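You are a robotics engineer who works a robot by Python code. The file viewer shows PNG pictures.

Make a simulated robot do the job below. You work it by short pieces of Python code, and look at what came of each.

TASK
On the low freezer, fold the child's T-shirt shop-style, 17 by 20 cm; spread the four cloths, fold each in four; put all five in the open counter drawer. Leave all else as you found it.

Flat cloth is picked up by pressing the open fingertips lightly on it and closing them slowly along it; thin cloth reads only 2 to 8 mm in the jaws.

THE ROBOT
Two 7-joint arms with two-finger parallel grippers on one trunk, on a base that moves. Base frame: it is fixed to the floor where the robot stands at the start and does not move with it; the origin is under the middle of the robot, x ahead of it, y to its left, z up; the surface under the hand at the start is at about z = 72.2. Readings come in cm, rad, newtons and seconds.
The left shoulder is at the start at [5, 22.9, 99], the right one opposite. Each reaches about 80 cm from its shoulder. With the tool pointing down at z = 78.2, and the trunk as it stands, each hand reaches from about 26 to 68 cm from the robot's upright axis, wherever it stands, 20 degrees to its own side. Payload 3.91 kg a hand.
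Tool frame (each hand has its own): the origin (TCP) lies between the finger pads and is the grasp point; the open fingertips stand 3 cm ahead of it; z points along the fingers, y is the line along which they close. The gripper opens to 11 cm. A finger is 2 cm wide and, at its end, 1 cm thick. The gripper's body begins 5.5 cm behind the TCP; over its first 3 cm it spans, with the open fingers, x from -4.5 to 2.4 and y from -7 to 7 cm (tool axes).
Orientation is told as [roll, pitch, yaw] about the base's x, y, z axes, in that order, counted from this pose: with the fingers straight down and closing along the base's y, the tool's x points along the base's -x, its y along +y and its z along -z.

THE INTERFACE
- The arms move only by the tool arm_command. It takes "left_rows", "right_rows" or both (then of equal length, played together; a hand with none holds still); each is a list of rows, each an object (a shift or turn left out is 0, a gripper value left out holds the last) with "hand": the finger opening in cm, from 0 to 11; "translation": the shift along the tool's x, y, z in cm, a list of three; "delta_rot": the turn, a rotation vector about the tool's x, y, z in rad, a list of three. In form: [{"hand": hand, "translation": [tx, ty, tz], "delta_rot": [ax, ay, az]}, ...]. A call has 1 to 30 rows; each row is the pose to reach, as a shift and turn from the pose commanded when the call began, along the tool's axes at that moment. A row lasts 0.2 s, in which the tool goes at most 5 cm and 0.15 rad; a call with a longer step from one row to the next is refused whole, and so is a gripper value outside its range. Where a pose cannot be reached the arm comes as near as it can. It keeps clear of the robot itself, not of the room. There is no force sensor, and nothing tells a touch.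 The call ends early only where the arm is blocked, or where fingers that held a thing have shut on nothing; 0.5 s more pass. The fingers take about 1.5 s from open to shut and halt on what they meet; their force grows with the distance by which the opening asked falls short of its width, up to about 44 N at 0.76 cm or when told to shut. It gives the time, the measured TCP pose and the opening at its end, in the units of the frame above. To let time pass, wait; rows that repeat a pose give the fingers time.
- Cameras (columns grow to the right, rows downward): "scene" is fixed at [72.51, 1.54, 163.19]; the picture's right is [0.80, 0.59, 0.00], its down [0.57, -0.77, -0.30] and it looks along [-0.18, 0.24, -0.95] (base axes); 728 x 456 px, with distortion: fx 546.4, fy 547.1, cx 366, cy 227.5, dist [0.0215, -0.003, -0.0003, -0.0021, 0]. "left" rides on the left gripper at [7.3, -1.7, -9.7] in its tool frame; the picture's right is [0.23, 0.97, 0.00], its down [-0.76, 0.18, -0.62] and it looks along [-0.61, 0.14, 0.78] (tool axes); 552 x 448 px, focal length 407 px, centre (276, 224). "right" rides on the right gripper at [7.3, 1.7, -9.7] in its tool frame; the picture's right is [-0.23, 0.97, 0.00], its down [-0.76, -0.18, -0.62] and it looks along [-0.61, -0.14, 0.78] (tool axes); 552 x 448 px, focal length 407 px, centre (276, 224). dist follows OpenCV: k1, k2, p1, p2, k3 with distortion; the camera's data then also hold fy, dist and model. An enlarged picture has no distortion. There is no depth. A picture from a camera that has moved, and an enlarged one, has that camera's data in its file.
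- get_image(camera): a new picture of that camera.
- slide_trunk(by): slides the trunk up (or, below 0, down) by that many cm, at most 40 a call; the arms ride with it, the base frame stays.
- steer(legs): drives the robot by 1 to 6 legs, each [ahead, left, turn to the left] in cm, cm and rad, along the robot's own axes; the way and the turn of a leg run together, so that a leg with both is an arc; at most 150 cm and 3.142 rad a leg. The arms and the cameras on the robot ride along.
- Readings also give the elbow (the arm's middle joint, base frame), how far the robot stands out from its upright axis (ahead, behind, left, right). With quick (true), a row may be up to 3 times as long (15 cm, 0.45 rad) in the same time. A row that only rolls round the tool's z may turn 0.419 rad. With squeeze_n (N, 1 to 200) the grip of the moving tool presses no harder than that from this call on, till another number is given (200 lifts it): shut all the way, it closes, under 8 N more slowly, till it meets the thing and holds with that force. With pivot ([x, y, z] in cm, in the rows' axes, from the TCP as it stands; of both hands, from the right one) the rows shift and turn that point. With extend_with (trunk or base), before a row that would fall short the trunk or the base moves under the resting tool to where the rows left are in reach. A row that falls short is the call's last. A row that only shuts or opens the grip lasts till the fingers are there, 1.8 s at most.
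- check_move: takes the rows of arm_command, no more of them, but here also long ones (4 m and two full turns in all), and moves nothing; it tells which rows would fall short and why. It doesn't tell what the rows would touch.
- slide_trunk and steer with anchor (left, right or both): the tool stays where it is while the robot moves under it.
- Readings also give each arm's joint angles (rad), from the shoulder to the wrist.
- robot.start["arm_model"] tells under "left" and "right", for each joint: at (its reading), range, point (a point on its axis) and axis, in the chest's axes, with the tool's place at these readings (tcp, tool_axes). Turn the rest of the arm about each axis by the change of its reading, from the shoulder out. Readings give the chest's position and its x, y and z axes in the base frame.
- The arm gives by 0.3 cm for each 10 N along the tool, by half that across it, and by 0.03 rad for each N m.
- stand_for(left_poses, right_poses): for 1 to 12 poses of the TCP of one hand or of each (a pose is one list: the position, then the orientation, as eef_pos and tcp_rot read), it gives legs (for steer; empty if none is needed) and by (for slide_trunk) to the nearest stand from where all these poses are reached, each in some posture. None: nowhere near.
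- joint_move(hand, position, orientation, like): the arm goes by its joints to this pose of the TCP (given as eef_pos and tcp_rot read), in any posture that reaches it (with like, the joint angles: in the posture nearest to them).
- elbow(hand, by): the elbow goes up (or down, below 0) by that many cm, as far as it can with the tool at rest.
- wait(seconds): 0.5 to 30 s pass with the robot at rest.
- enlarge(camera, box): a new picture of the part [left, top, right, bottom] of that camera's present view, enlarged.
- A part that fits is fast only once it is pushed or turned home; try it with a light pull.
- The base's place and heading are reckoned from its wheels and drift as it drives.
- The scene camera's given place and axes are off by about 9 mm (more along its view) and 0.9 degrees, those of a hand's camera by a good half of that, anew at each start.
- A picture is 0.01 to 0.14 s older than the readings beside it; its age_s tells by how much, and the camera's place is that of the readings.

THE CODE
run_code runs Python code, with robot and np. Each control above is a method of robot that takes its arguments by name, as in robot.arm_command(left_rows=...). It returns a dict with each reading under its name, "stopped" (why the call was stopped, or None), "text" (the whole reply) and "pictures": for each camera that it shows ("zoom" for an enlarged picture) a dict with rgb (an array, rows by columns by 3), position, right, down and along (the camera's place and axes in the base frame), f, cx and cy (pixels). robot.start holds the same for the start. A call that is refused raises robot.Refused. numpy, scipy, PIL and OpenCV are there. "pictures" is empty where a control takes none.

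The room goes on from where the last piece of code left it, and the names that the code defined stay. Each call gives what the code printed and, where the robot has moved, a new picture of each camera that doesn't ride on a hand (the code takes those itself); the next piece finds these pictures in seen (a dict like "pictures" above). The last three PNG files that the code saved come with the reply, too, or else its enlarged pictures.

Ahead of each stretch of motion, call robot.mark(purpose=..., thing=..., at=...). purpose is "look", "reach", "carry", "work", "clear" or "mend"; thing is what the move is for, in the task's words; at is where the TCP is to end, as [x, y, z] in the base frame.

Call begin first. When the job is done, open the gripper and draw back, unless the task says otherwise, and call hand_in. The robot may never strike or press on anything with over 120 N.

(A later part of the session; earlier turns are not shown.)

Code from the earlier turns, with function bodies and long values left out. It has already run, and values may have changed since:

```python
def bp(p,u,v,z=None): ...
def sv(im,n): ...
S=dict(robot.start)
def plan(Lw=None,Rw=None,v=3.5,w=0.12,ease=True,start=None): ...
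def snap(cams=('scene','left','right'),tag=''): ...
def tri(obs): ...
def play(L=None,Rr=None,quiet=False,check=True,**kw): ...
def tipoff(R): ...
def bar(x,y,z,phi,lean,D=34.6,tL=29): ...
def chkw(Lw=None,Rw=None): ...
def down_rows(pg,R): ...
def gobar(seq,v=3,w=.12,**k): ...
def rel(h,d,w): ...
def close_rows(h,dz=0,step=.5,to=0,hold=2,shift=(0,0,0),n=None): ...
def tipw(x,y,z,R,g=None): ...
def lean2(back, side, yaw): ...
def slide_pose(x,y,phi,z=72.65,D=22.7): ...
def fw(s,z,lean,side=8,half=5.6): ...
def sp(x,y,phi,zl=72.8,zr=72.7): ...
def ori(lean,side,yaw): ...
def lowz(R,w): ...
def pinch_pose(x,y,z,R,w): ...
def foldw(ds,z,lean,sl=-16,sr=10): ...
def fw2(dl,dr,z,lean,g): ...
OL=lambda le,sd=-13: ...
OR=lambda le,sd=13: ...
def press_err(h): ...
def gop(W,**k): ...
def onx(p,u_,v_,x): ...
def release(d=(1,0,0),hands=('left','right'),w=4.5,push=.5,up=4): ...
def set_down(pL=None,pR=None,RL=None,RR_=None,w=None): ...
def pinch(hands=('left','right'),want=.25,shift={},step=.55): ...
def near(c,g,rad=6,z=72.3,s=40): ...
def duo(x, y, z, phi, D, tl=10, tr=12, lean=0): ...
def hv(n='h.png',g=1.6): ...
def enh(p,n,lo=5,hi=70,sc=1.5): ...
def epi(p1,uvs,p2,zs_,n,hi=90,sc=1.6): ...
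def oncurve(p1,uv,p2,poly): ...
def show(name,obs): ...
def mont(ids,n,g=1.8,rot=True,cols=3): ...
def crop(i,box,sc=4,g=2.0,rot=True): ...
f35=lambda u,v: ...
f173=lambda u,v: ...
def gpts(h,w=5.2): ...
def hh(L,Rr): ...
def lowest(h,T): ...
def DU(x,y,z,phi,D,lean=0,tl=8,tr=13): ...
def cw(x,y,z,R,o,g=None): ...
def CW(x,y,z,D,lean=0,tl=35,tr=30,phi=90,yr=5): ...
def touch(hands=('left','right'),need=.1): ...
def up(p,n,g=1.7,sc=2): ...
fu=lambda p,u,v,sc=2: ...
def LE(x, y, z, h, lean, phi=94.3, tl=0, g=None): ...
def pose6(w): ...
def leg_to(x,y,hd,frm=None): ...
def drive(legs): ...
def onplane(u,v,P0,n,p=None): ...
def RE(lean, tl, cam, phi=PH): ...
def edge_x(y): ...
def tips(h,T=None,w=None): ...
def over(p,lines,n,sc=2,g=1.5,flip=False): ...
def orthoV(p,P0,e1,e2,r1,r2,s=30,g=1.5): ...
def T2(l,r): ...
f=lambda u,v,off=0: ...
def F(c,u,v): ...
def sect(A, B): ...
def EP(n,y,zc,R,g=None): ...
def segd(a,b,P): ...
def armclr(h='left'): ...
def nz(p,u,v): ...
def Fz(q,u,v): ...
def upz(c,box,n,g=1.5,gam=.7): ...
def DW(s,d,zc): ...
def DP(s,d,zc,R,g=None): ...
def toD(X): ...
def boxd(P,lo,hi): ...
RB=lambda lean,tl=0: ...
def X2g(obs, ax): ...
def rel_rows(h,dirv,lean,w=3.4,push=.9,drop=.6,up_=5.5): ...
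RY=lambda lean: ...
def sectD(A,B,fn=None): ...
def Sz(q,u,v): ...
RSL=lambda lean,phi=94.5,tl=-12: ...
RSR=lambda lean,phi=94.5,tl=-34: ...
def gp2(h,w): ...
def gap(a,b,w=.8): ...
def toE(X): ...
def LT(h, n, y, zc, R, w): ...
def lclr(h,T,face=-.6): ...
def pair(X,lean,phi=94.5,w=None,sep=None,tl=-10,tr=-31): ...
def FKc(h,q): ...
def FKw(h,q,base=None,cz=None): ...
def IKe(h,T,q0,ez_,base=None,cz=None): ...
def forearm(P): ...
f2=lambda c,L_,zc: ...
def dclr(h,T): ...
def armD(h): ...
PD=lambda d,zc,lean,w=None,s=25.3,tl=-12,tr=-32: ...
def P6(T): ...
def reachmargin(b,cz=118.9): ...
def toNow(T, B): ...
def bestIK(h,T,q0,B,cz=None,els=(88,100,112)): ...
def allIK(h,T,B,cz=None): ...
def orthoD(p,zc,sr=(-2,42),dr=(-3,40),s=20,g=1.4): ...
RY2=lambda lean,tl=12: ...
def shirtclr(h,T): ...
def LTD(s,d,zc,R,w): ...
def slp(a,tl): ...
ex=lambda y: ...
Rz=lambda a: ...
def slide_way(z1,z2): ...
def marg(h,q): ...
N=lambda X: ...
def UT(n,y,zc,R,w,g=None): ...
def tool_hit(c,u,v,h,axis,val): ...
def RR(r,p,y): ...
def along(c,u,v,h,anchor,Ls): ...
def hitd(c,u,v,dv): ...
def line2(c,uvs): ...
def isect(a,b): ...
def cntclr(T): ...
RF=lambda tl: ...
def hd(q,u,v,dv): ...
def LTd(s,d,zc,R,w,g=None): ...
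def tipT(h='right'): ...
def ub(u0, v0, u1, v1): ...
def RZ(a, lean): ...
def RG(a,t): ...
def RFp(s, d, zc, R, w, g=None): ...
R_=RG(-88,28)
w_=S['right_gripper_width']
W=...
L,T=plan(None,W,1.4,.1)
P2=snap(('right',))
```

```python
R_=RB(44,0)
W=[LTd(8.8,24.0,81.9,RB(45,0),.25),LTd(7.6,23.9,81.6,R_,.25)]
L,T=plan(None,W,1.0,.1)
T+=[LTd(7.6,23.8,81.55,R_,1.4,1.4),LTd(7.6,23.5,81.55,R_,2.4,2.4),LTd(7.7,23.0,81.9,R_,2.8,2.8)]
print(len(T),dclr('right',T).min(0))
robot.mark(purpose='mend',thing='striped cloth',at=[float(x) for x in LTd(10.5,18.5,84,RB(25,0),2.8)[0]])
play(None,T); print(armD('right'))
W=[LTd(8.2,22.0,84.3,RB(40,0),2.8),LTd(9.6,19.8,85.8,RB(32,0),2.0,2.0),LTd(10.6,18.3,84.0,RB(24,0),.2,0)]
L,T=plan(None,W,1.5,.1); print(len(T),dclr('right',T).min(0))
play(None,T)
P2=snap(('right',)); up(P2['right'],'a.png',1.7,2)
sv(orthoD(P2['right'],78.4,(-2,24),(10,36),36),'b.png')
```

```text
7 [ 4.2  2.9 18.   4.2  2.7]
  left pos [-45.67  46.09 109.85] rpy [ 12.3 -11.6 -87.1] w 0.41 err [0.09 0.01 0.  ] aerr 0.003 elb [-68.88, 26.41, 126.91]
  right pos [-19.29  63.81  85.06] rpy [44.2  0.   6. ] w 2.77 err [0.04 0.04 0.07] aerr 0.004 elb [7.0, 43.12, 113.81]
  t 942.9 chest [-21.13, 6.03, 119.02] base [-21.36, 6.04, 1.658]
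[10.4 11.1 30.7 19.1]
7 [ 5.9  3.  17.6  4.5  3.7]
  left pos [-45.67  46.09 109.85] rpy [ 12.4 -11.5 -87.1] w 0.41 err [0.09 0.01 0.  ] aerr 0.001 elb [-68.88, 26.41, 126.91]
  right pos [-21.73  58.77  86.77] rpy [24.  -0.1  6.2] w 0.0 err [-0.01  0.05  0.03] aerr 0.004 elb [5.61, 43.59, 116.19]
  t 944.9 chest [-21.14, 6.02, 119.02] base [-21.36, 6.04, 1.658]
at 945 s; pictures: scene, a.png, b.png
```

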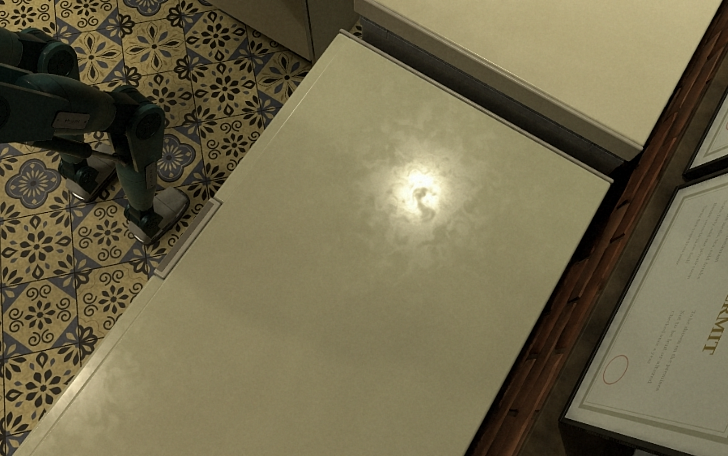

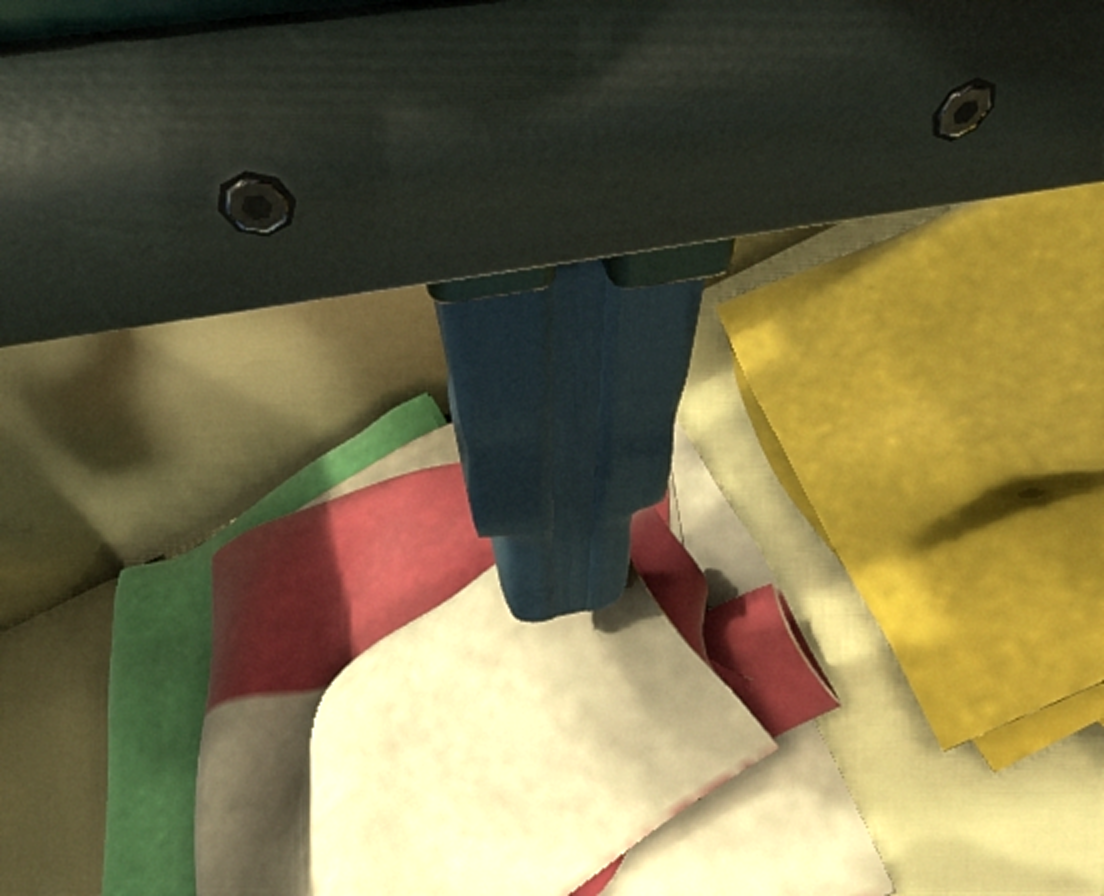

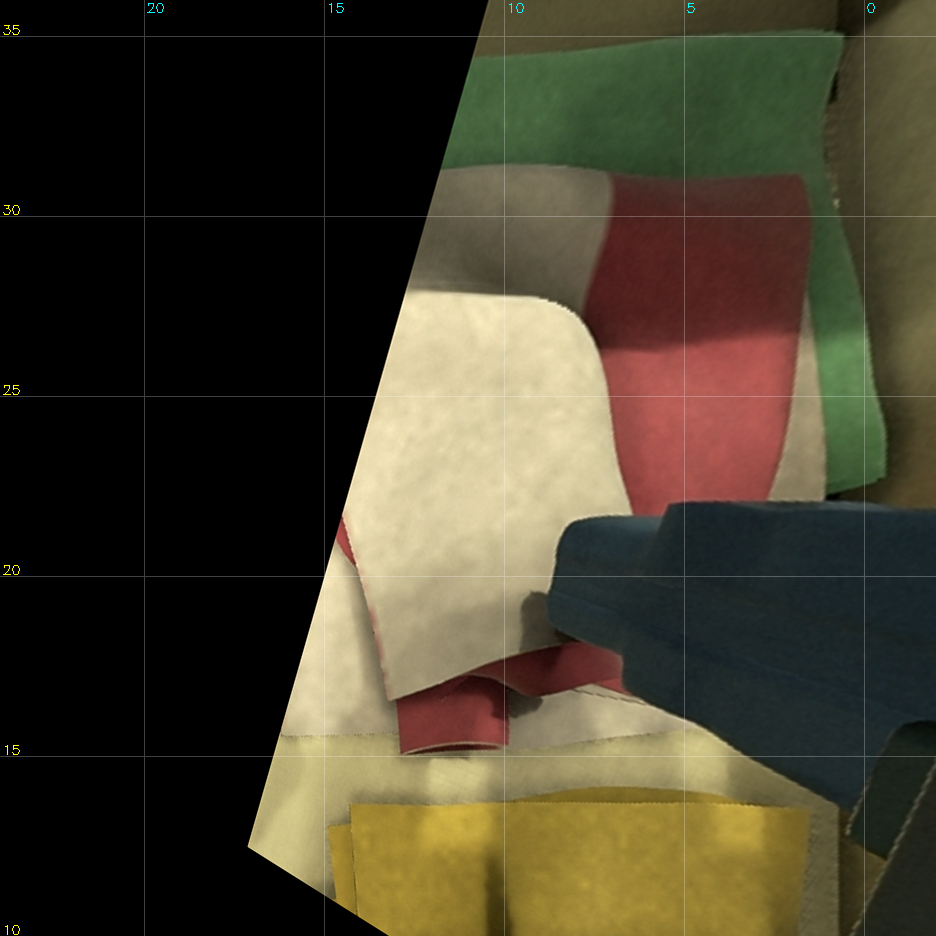

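```python
W=[LTd(9.8,16.2,83.4,RB(25,0),2.0,2.0),LTd(9.0,14.6,81.8,RB(26,0),3.6,3.6)]
L,T=plan(None,W,1.5,.1); print(len(T),dclr('right',T).min(0))
robot.mark(purpose='mend',thing='striped cloth',at=[float(x) for x in T[-1][0]])
play(None,T); print(armD('right'))
Pa=P2['right']
P2=snap(('right',)); up(P2['right'],'a.png',1.7,2)
pz=upz('right',ub(400,380,860,800),'b.png',1.4,.65)
sv(orthoD(P2['right'],78.4,(-2,24),(10,36),36),'c.png')
```

```text
4 [ 3.2  4.3 17.8  6.8  3.4]
  left pos [-45.67  46.09 109.85] rpy [ 12.4 -11.5 -87.1] w 0.41 err [0.09 0.01 0.  ] aerr 0.001 elb [-68.88, 26.41, 126.91]
  right pos [-19.9   56.66  85.29] rpy [26.2 -0.1  6.1] w 3.58 err [-0.01  0.02  0.05] aerr 0.004 elb [7.52, 43.2, 115.52]
  t 945.9 chest [-21.13, 6.02, 119.02] base [-21.36, 6.04, 1.658]
[11.9 14.8 30.6 22. ]
at 946 s; pictures: scene, a.png, b.png, c.png
```

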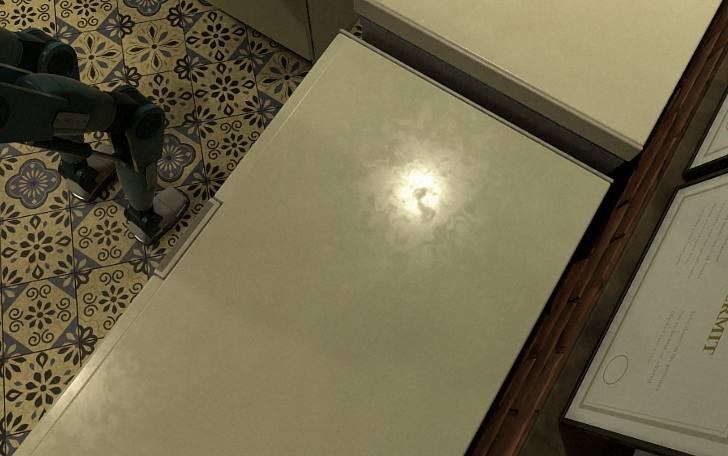

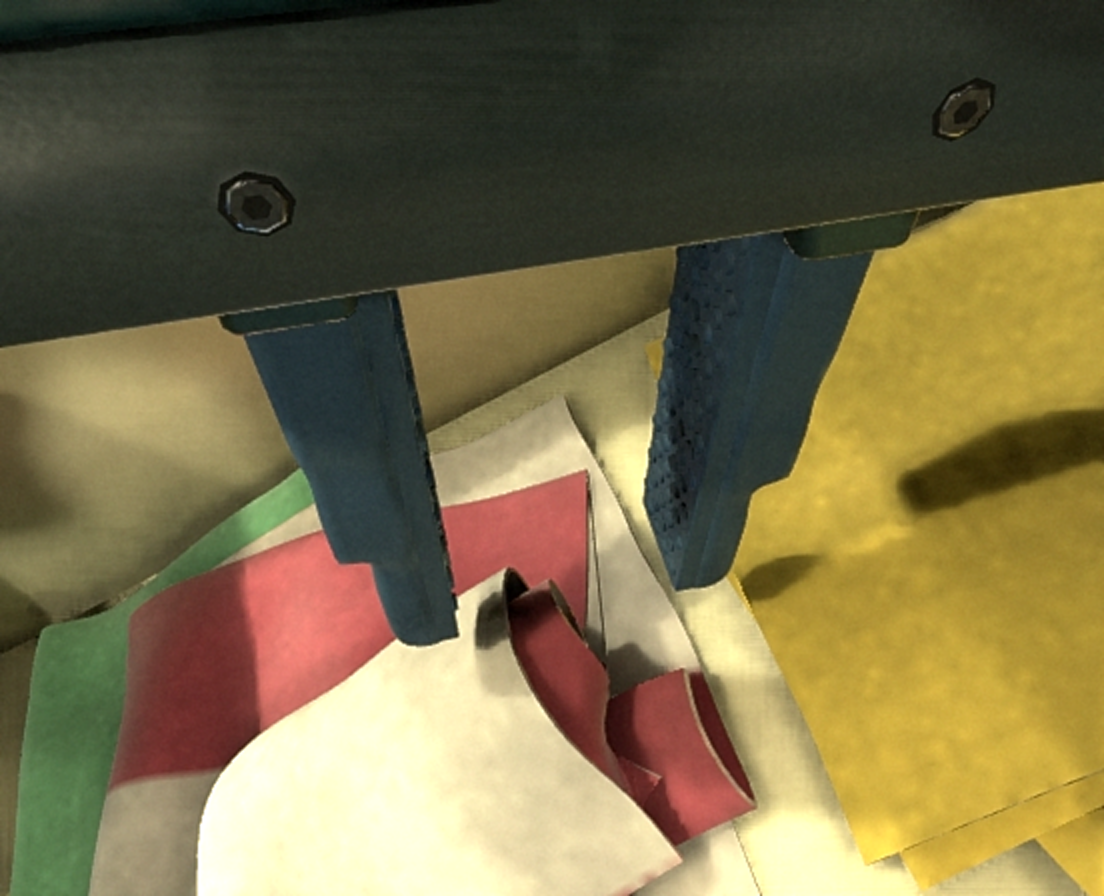

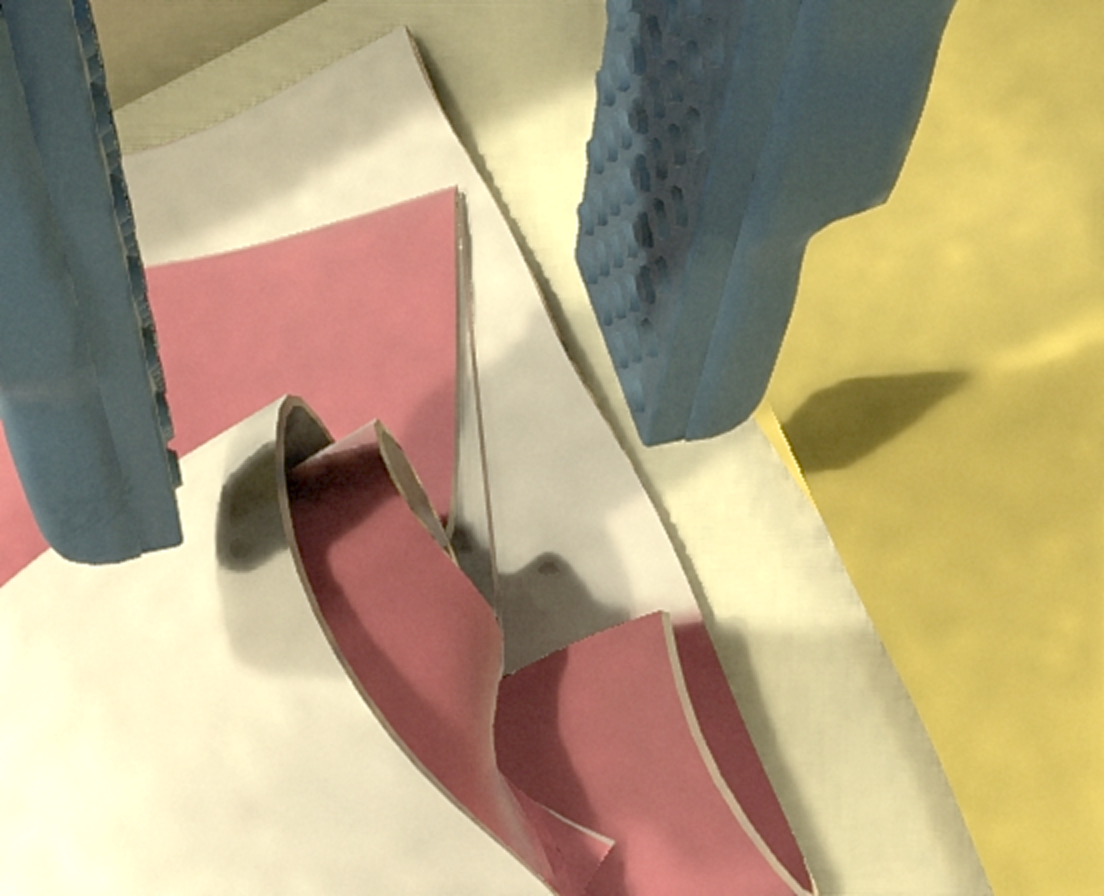

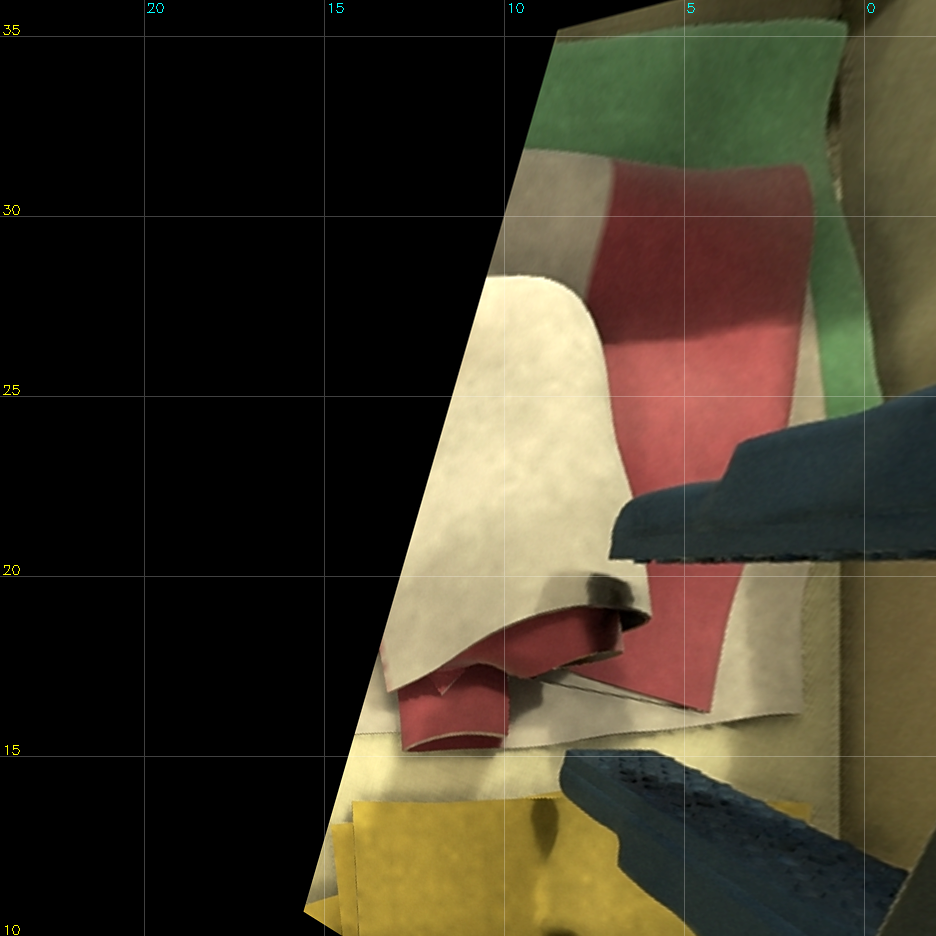

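```python
Pb=P2['right']
def t2(a,b): 
    X=tri(F(Pa,*a),F(Pb,*b)) if True else None
    return X
for nm,a,b in(('l1c',(777,746),(681,860)),('stripc',(776,585),(687,669)),('crease',(839,705),(754,808)),('l2e',(706,600),(606,675))):
    try:
        X=t2(a,b); 
        print(nm,np.round(toD(X[0]),2) if isinstance(X,tuple) else np.round(toD(X),2))
    except Exception as e: print(nm,e)
print(np.round(toD(Pa['position']),1),np.round(toD(Pb['position']),1))
pz=upz('right',ub(540,640,780,860),'b.png',1.5,.6)
```

```text
l1c tri() takes 1 positional argument but 2 were given
stripc tri() takes 1 positional argument but 2 were given
crease tri() takes 1 positional argument but 2 were given
l2e tri() takes 1 positional argument but 2 were given
[17.9 14.8 96.3] [16.2 12.1 94.7]
at 946 s; pictures: b.png
```

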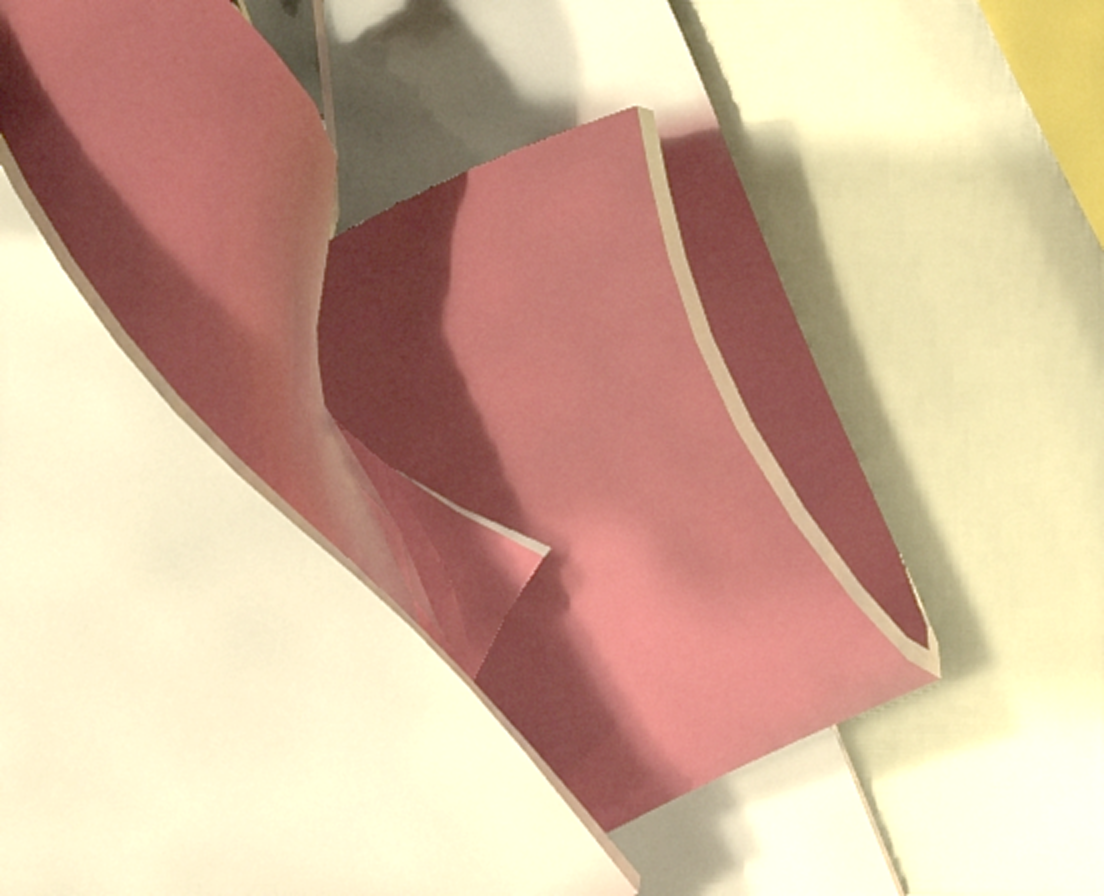

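```python
for nm,a,b in(('l1c',(777,746),(681,860)),('stripc',(776,585),(687,669)),('crease',(839,705),(754,808)),('yel',(945,750),(866,862))):
    X,e=tri([F(Pa,*a),F(Pb,*b)]); print(nm,np.round(toD(X),2),e)
for nm,(u,v) in dict(stripc=(687,669),arch=(706,738),crease=(754,808),main=(701,675),main2=(728,745)).items():
    print(nm,[np.round(toD(bp(*F(Pb,u,v),zc))[:2],2).tolist() for zc in (78.35,78.8,79.2,79.6)])
R_=RB(30,0)
T=[LTd(10.3,14.3,80.4,R_,1.5),LTd(10.3,14.7,79.1,R_,1.5),LTd(10.3,15.4,78.75,R_,1.5),LTd(10.3,15.4,78.8,R_,.1)]
print(dclr('right',T))
for p,R,_ in T: 
    wr=toD(p-19*R[:,2]); print(round(float(np.hypot(wr[1]-.85,wr[2]-91.9)),1),end=' ')
```

```text
l1c [13.67 16.27 79.73] [0.03, 0.03]
stripc [10.71 15.03 79.91] [0.04, 0.04]
crease [13.16 14.9  79.04] [0.04, 0.04]
yel [14.48 13.48 78.71] [0.06, 0.06]
stripc [[10.08, 15.36], [10.25, 15.27], [10.4, 15.19], [10.55, 15.11]]
arch [[11.51, 15.46], [11.64, 15.37], [11.76, 15.28], [11.87, 15.2]]
crease [[12.99, 15.04], [13.08, 14.96], [13.16, 14.89], [13.24, 14.81]]
main [[10.31, 15.12], [10.47, 15.04], [10.62, 14.97], [10.76, 14.89]]
main2 [[11.79, 15.09], [11.91, 15.01], [12.02, 14.94], [12.13, 14.86]]
[[ 1.3  5.6 17.4 10.9  1.4]
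 [ 1.7  5.4 17.4 10.7  0.1]
 [ 2.4  5.4 17.4 10.  -0.3]
 [ 1.8  5.3 17.4 10.7 -0.6]]
8.5 7.5 7.5 7.0
at 946 s; pictures: none, as the robot has not moved
```

```python
R_=RB(22,0)
W=[LTd(10.2,14.3,80.9,R_,1.8,1.8),LTd(10.55,14.45,79.7,R_,1.2,1.2)]
L,T=plan(None,W,1.0,.1)
T+=[LTd(10.55,14.6,79.25,R_,1.2,1.2),LTd(10.55,14.8,78.9,R_,1.8,1.8),LTd(10.55,14.95,78.72,R_,2.3,2.3),LTd(10.55,15.3,78.72,R_,2.3,2.3),LTd(10.55,15.65,78.78,R_,2.3,2.3)]
print(len(T),dclr('right',T).min(0))
robot.mark(purpose='mend',thing='striped cloth',at=[float(x) for x in T[-1][0]])
play(None,T); print(armD('right'),press_err('right'),tipT())
P2=snap(('right',)); up(P2['right'],'a.png',1.7,2)
pz=upz('right',ub(440,440,800,760),'b.png',1.6,.6)
```

```text
10 [ 2.6  4.6 17.1  8.   0.4]
  left pos [-45.67  46.09 109.85] rpy [ 12.3 -11.5 -87.1] w 0.41 err [0.09 0.01 0.  ] aerr 0.001 elb [-68.88, 26.41, 126.91]
  right pos [-21.46  57.27  81.95] rpy [22.1  0.1  6.1] w 2.29 err [0.04 0.11 0.  ] aerr 0.003 elb [4.99, 43.41, 113.6]
  t 948.4 chest [-21.13, 6.02, 119.08] base [-21.36, 6.04, 1.658]
[10.9 13.2 28.3 19.4] 0.004010046599674411 [10.5  15.77 78.79]
at 948 s; pictures: scene, a.png, b.png
```

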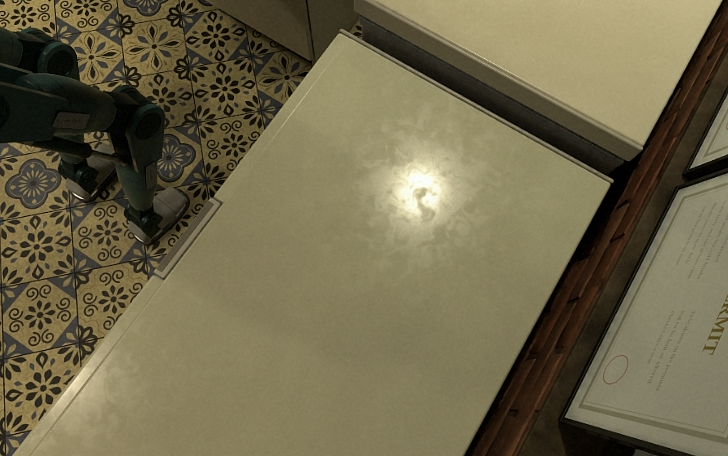

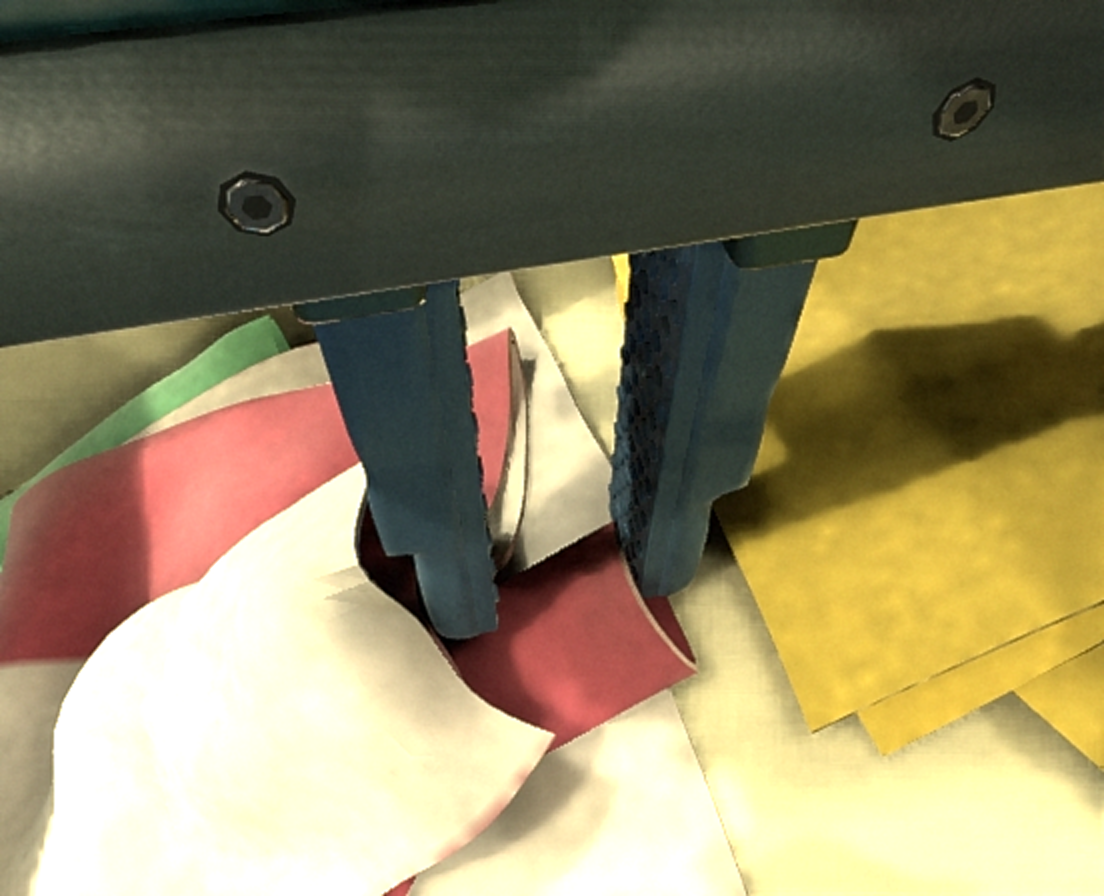

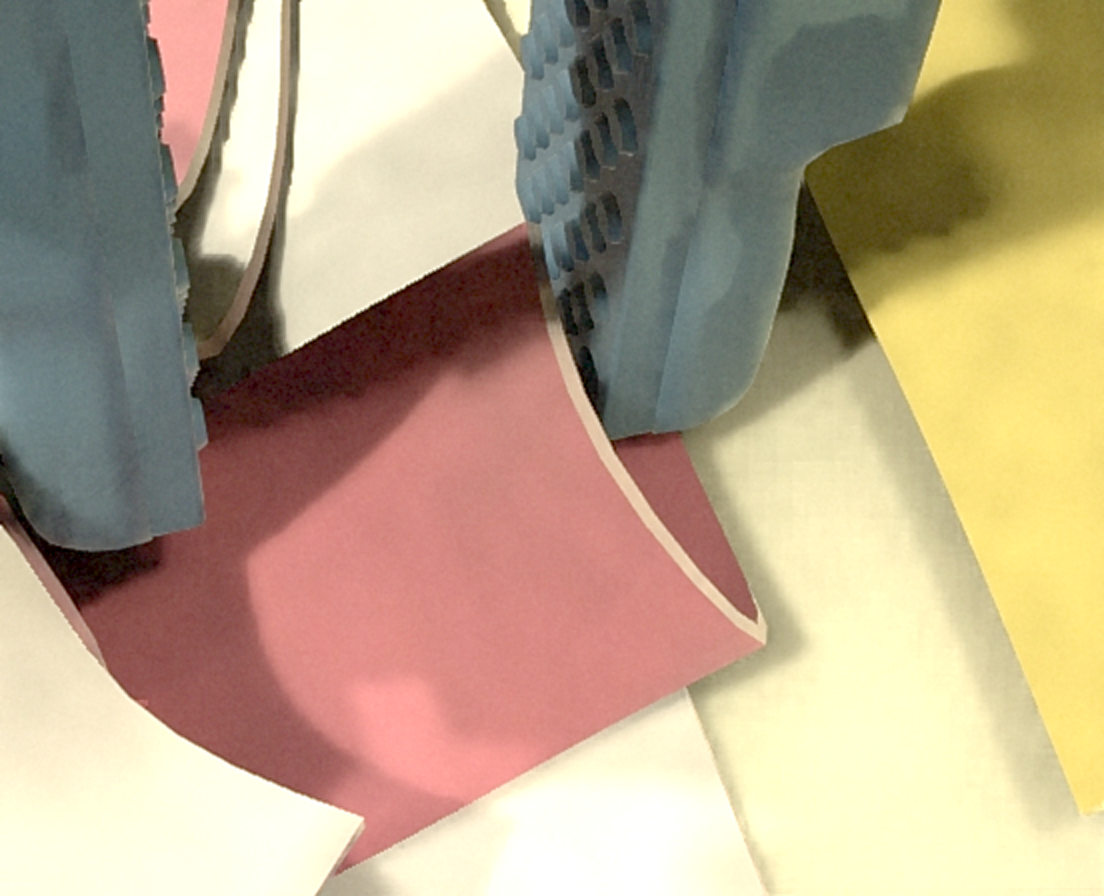

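```python
R_=RB(21,0)
T=[LTd(10.3,15.15,78.75,R_,2.4,2.4),LTd(10.25,15.05,78.58,R_,2.4,2.4),LTd(10.25,15.45,78.6,R_,2.3,2.3)]+[LTd(10.25,15.5,78.62,R_,w,w) for w in(1.7,1.1,.5)]+[LTd(10.25,15.5,78.66,R_,.15,0)]*3
robot.mark(purpose='mend',thing='striped cloth',at=[float(x) for x in T[-1][0]])
play(None,T); print(armD('right'),press_err('right'),tipT())
P2=snap(('right',)); up(P2['right'],'a.png',1.7,2)
pz=upz('right',ub(440,440,800,760),'b.png',1.6,.6)
```

```text
left pos [-45.67  46.08 109.85] rpy [ 12.3 -11.5 -87.1] w 0.41 err [0.09 0.   0.  ] aerr 0.001 elb [-68.88, 26.41, 126.91]
  right pos [-21.11  56.2   81.5 ] rpy [21.1  0.   6. ] w 0.14 err [-0.02  0.11  0.06] aerr 0.002 elb [5.4, 43.31, 113.39]
  t 950.3 chest [-21.13, 6.01, 119.08] base [-21.36, 6.04, 1.658]
[10.1 12.8 28.4 20.2] 0.05906014561736583 [10.26 15.62 78.72]
at 950 s; pictures: scene, a.png, b.png
```

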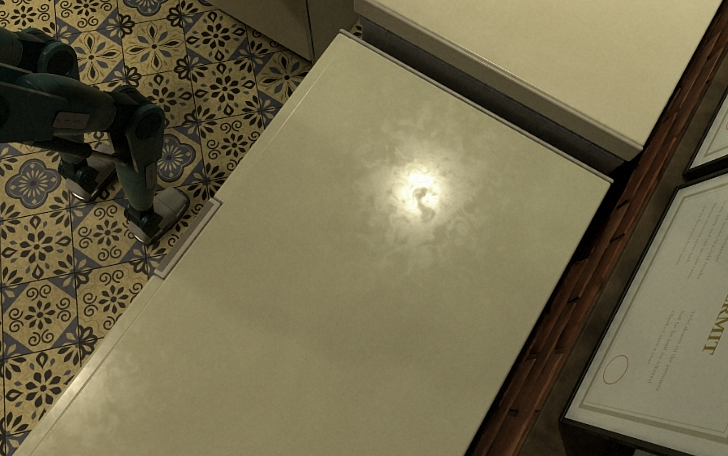

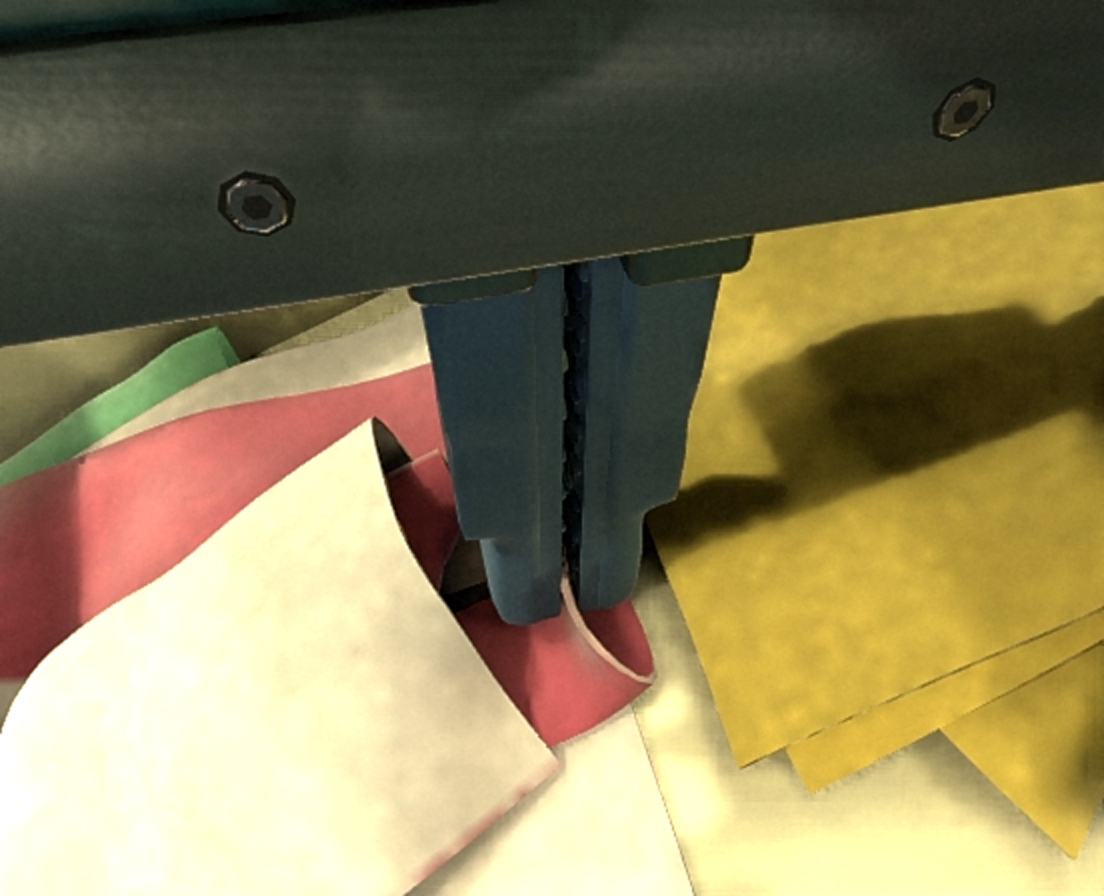

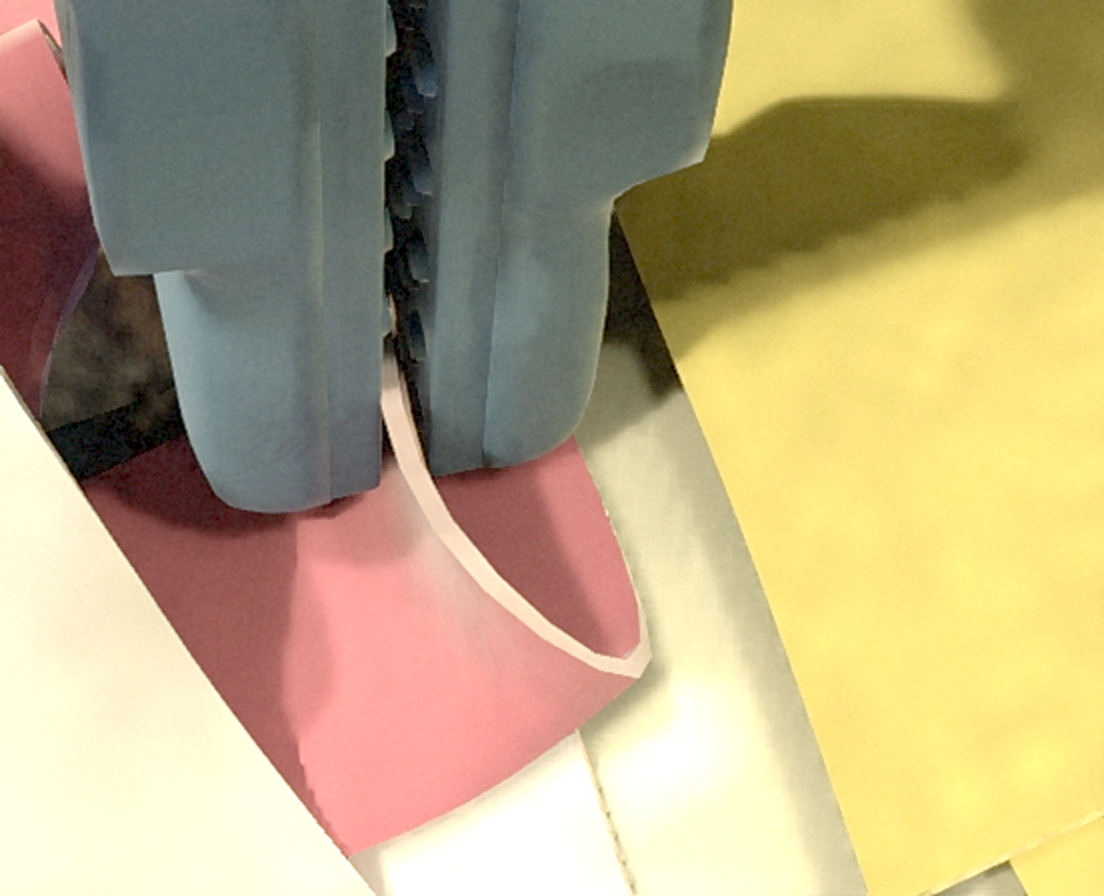

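```python
W=[DP(10.5,15.9,81.0,RG(-90,21)),DP(11.4,16.6,83.0,RG(-60,20)),DP(13.0,16.9,83.3,RG(0,14))]
L,T=plan(None,W,1.2,.14); print(len(T),dclr('right',T).min(0),shirtclr('right',T).min())
robot.mark(purpose='mend',thing='striped cloth',at=[float(x) for x in T[-1][0]])
play(None,T); print(armD('right'))
P2=snap(('right',)); up(P2['right'],'a.png',1.7,2)
pz=upz('right',ub(380,440,900,880),'b.png',1.5,.6)
sv(orthoD(P2['right'],78.4,(-2,24),(10,36),36),'c.png')
```

```text
15 [ 3.4  3.5 15.9  6.   0.7] 3.7
  left pos [-45.67  46.09 109.85] rpy [ 12.4 -11.5 -87.1] w 0.41 err [0.09 0.01 0.  ] aerr 0.001 elb [-68.88, 26.41, 126.91]
  right pos [-23.96  57.54  86.17] rpy [  0.2 -14.2  96.1] w 0.14 err [0.04 0.07 0.01] aerr 0.006 elb [1.7, 44.11, 118.7]
  t 953.7 chest [-21.13, 6.02, 119.05] base [-21.36, 6.04, 1.658]
[16.6 18.8 28.2 18.2]
at 954 s; pictures: scene, a.png, b.png, c.png
```

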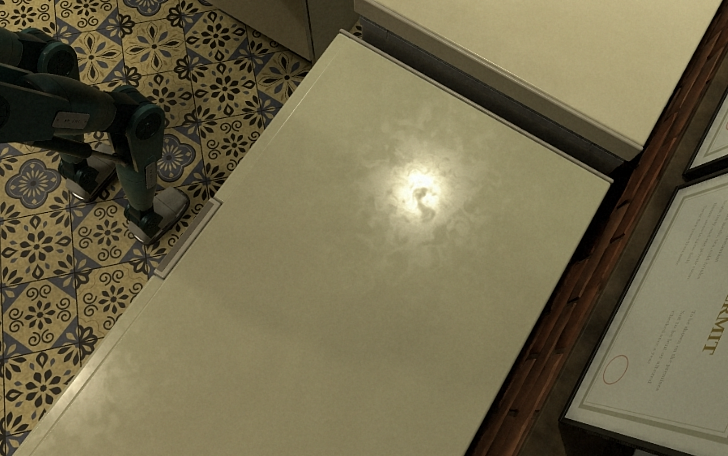

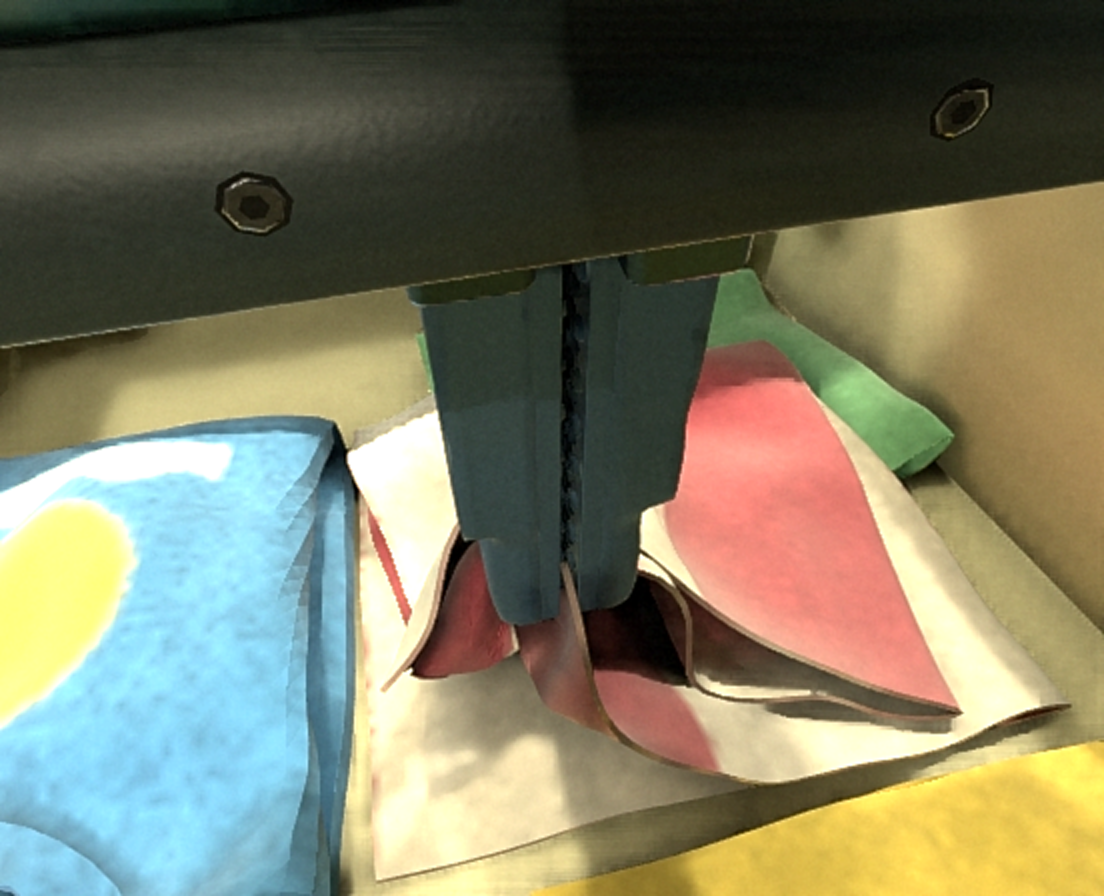

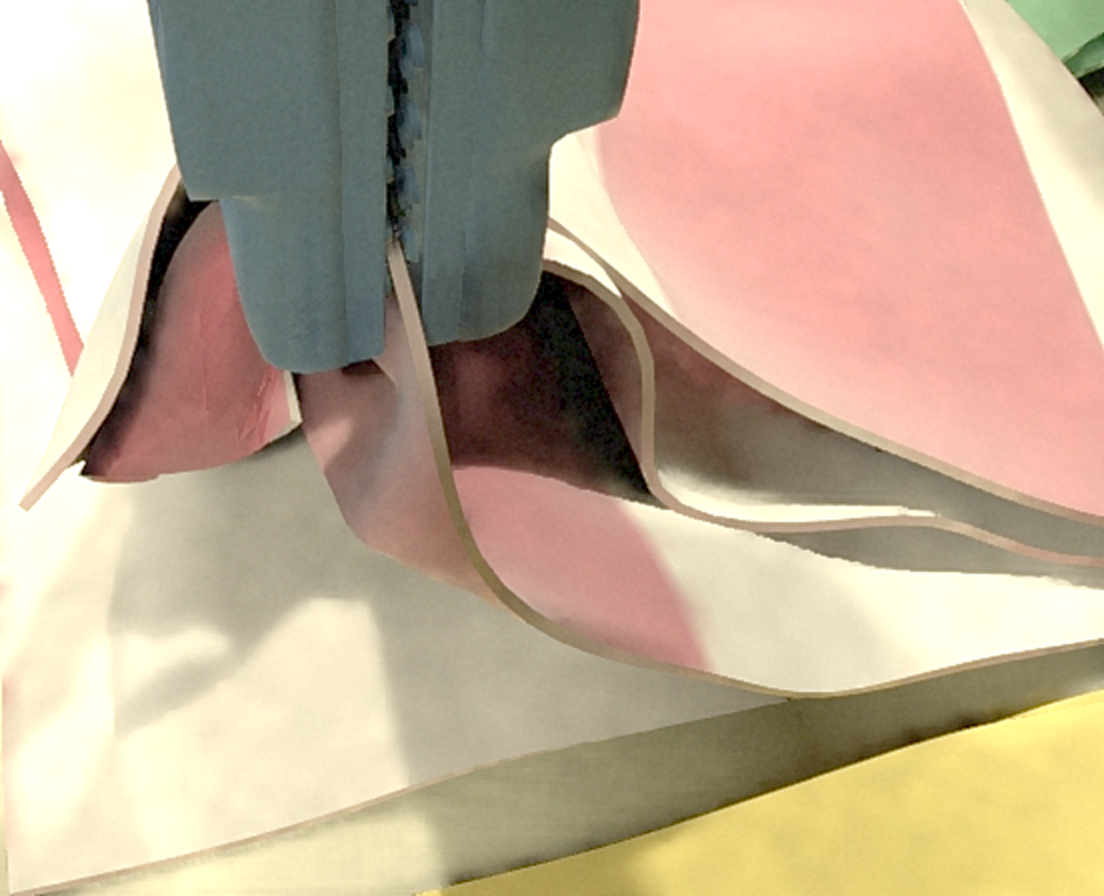

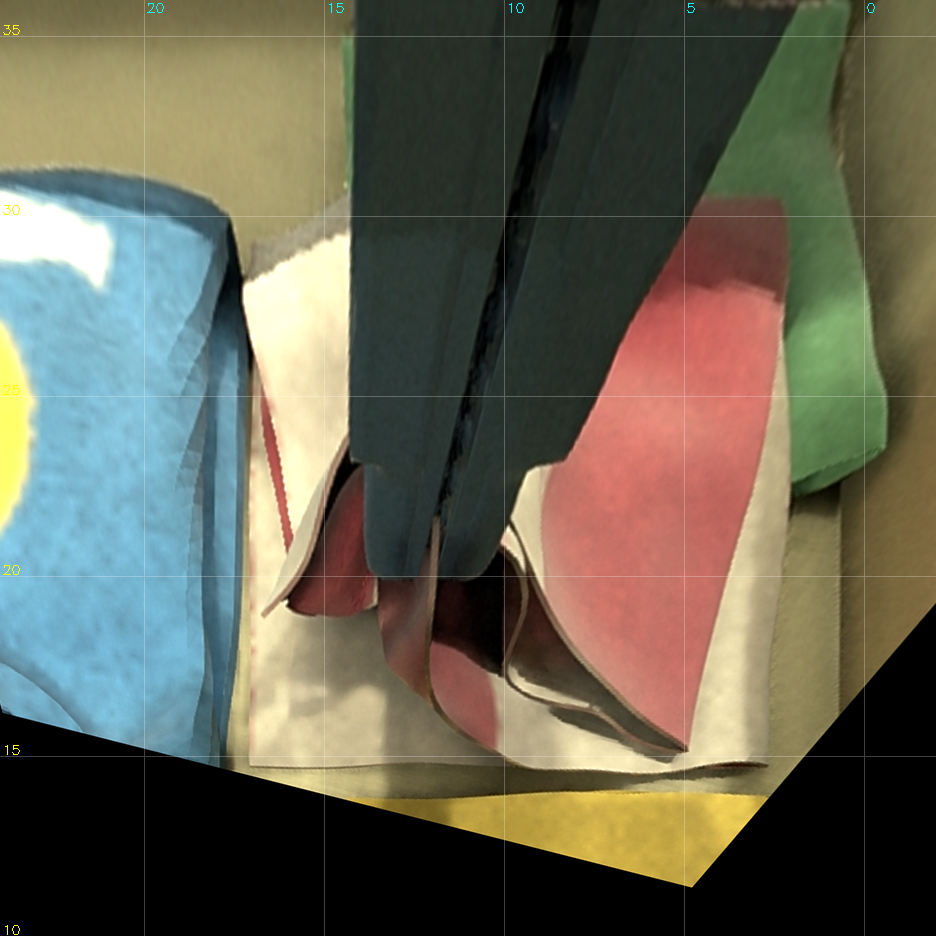

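```python
W=[DP(14.3,17.2,83.2,RG(45,17)),DP(15.3,17.1,82.4,RG(80,21)),DP(15.7,16.7,80.8,RG(90,22))]
L,T=plan(None,W,1.2,.14); print(len(T),dclr('right',T).min(0),shirtclr('right',T).min())
robot.mark(purpose='mend',thing='striped cloth',at=[float(x) for x in T[-1][0]])
play(None,T); print(armD('right'))
P2=snap(('right',)); up(P2['right'],'a.png',1.7,2)
pz=upz('right',ub(380,440,900,880),'b.png',1.5,.6)
sv(orthoD(P2['right'],78.4,(-2,24),(10,36),36),'c.png')
```

```text
13 [ 3.2  5.8 14.8  5.1  2.3] 1.1
  left pos [-45.65  46.1  109.87] rpy [ 12.3 -11.5 -87.2] w 0.41 err [0.11 0.02 0.02] aerr 0.003 elb [-68.88, 26.41, 126.91]
  right pos [-26.59  56.61  83.58] rpy [ -22.2   -0.1 -174.2] w 0.14 err [0.03 0.01 0.04] aerr 0.005 elb [-8.21, 42.1, 124.43]
  t 956.9 chest [-21.12, 6.03, 119.04] base [-21.36, 6.04, 1.658]
[12.  19.  24.1 19.9]
at 958 s; pictures: scene, a.png, b.png, c.png
```

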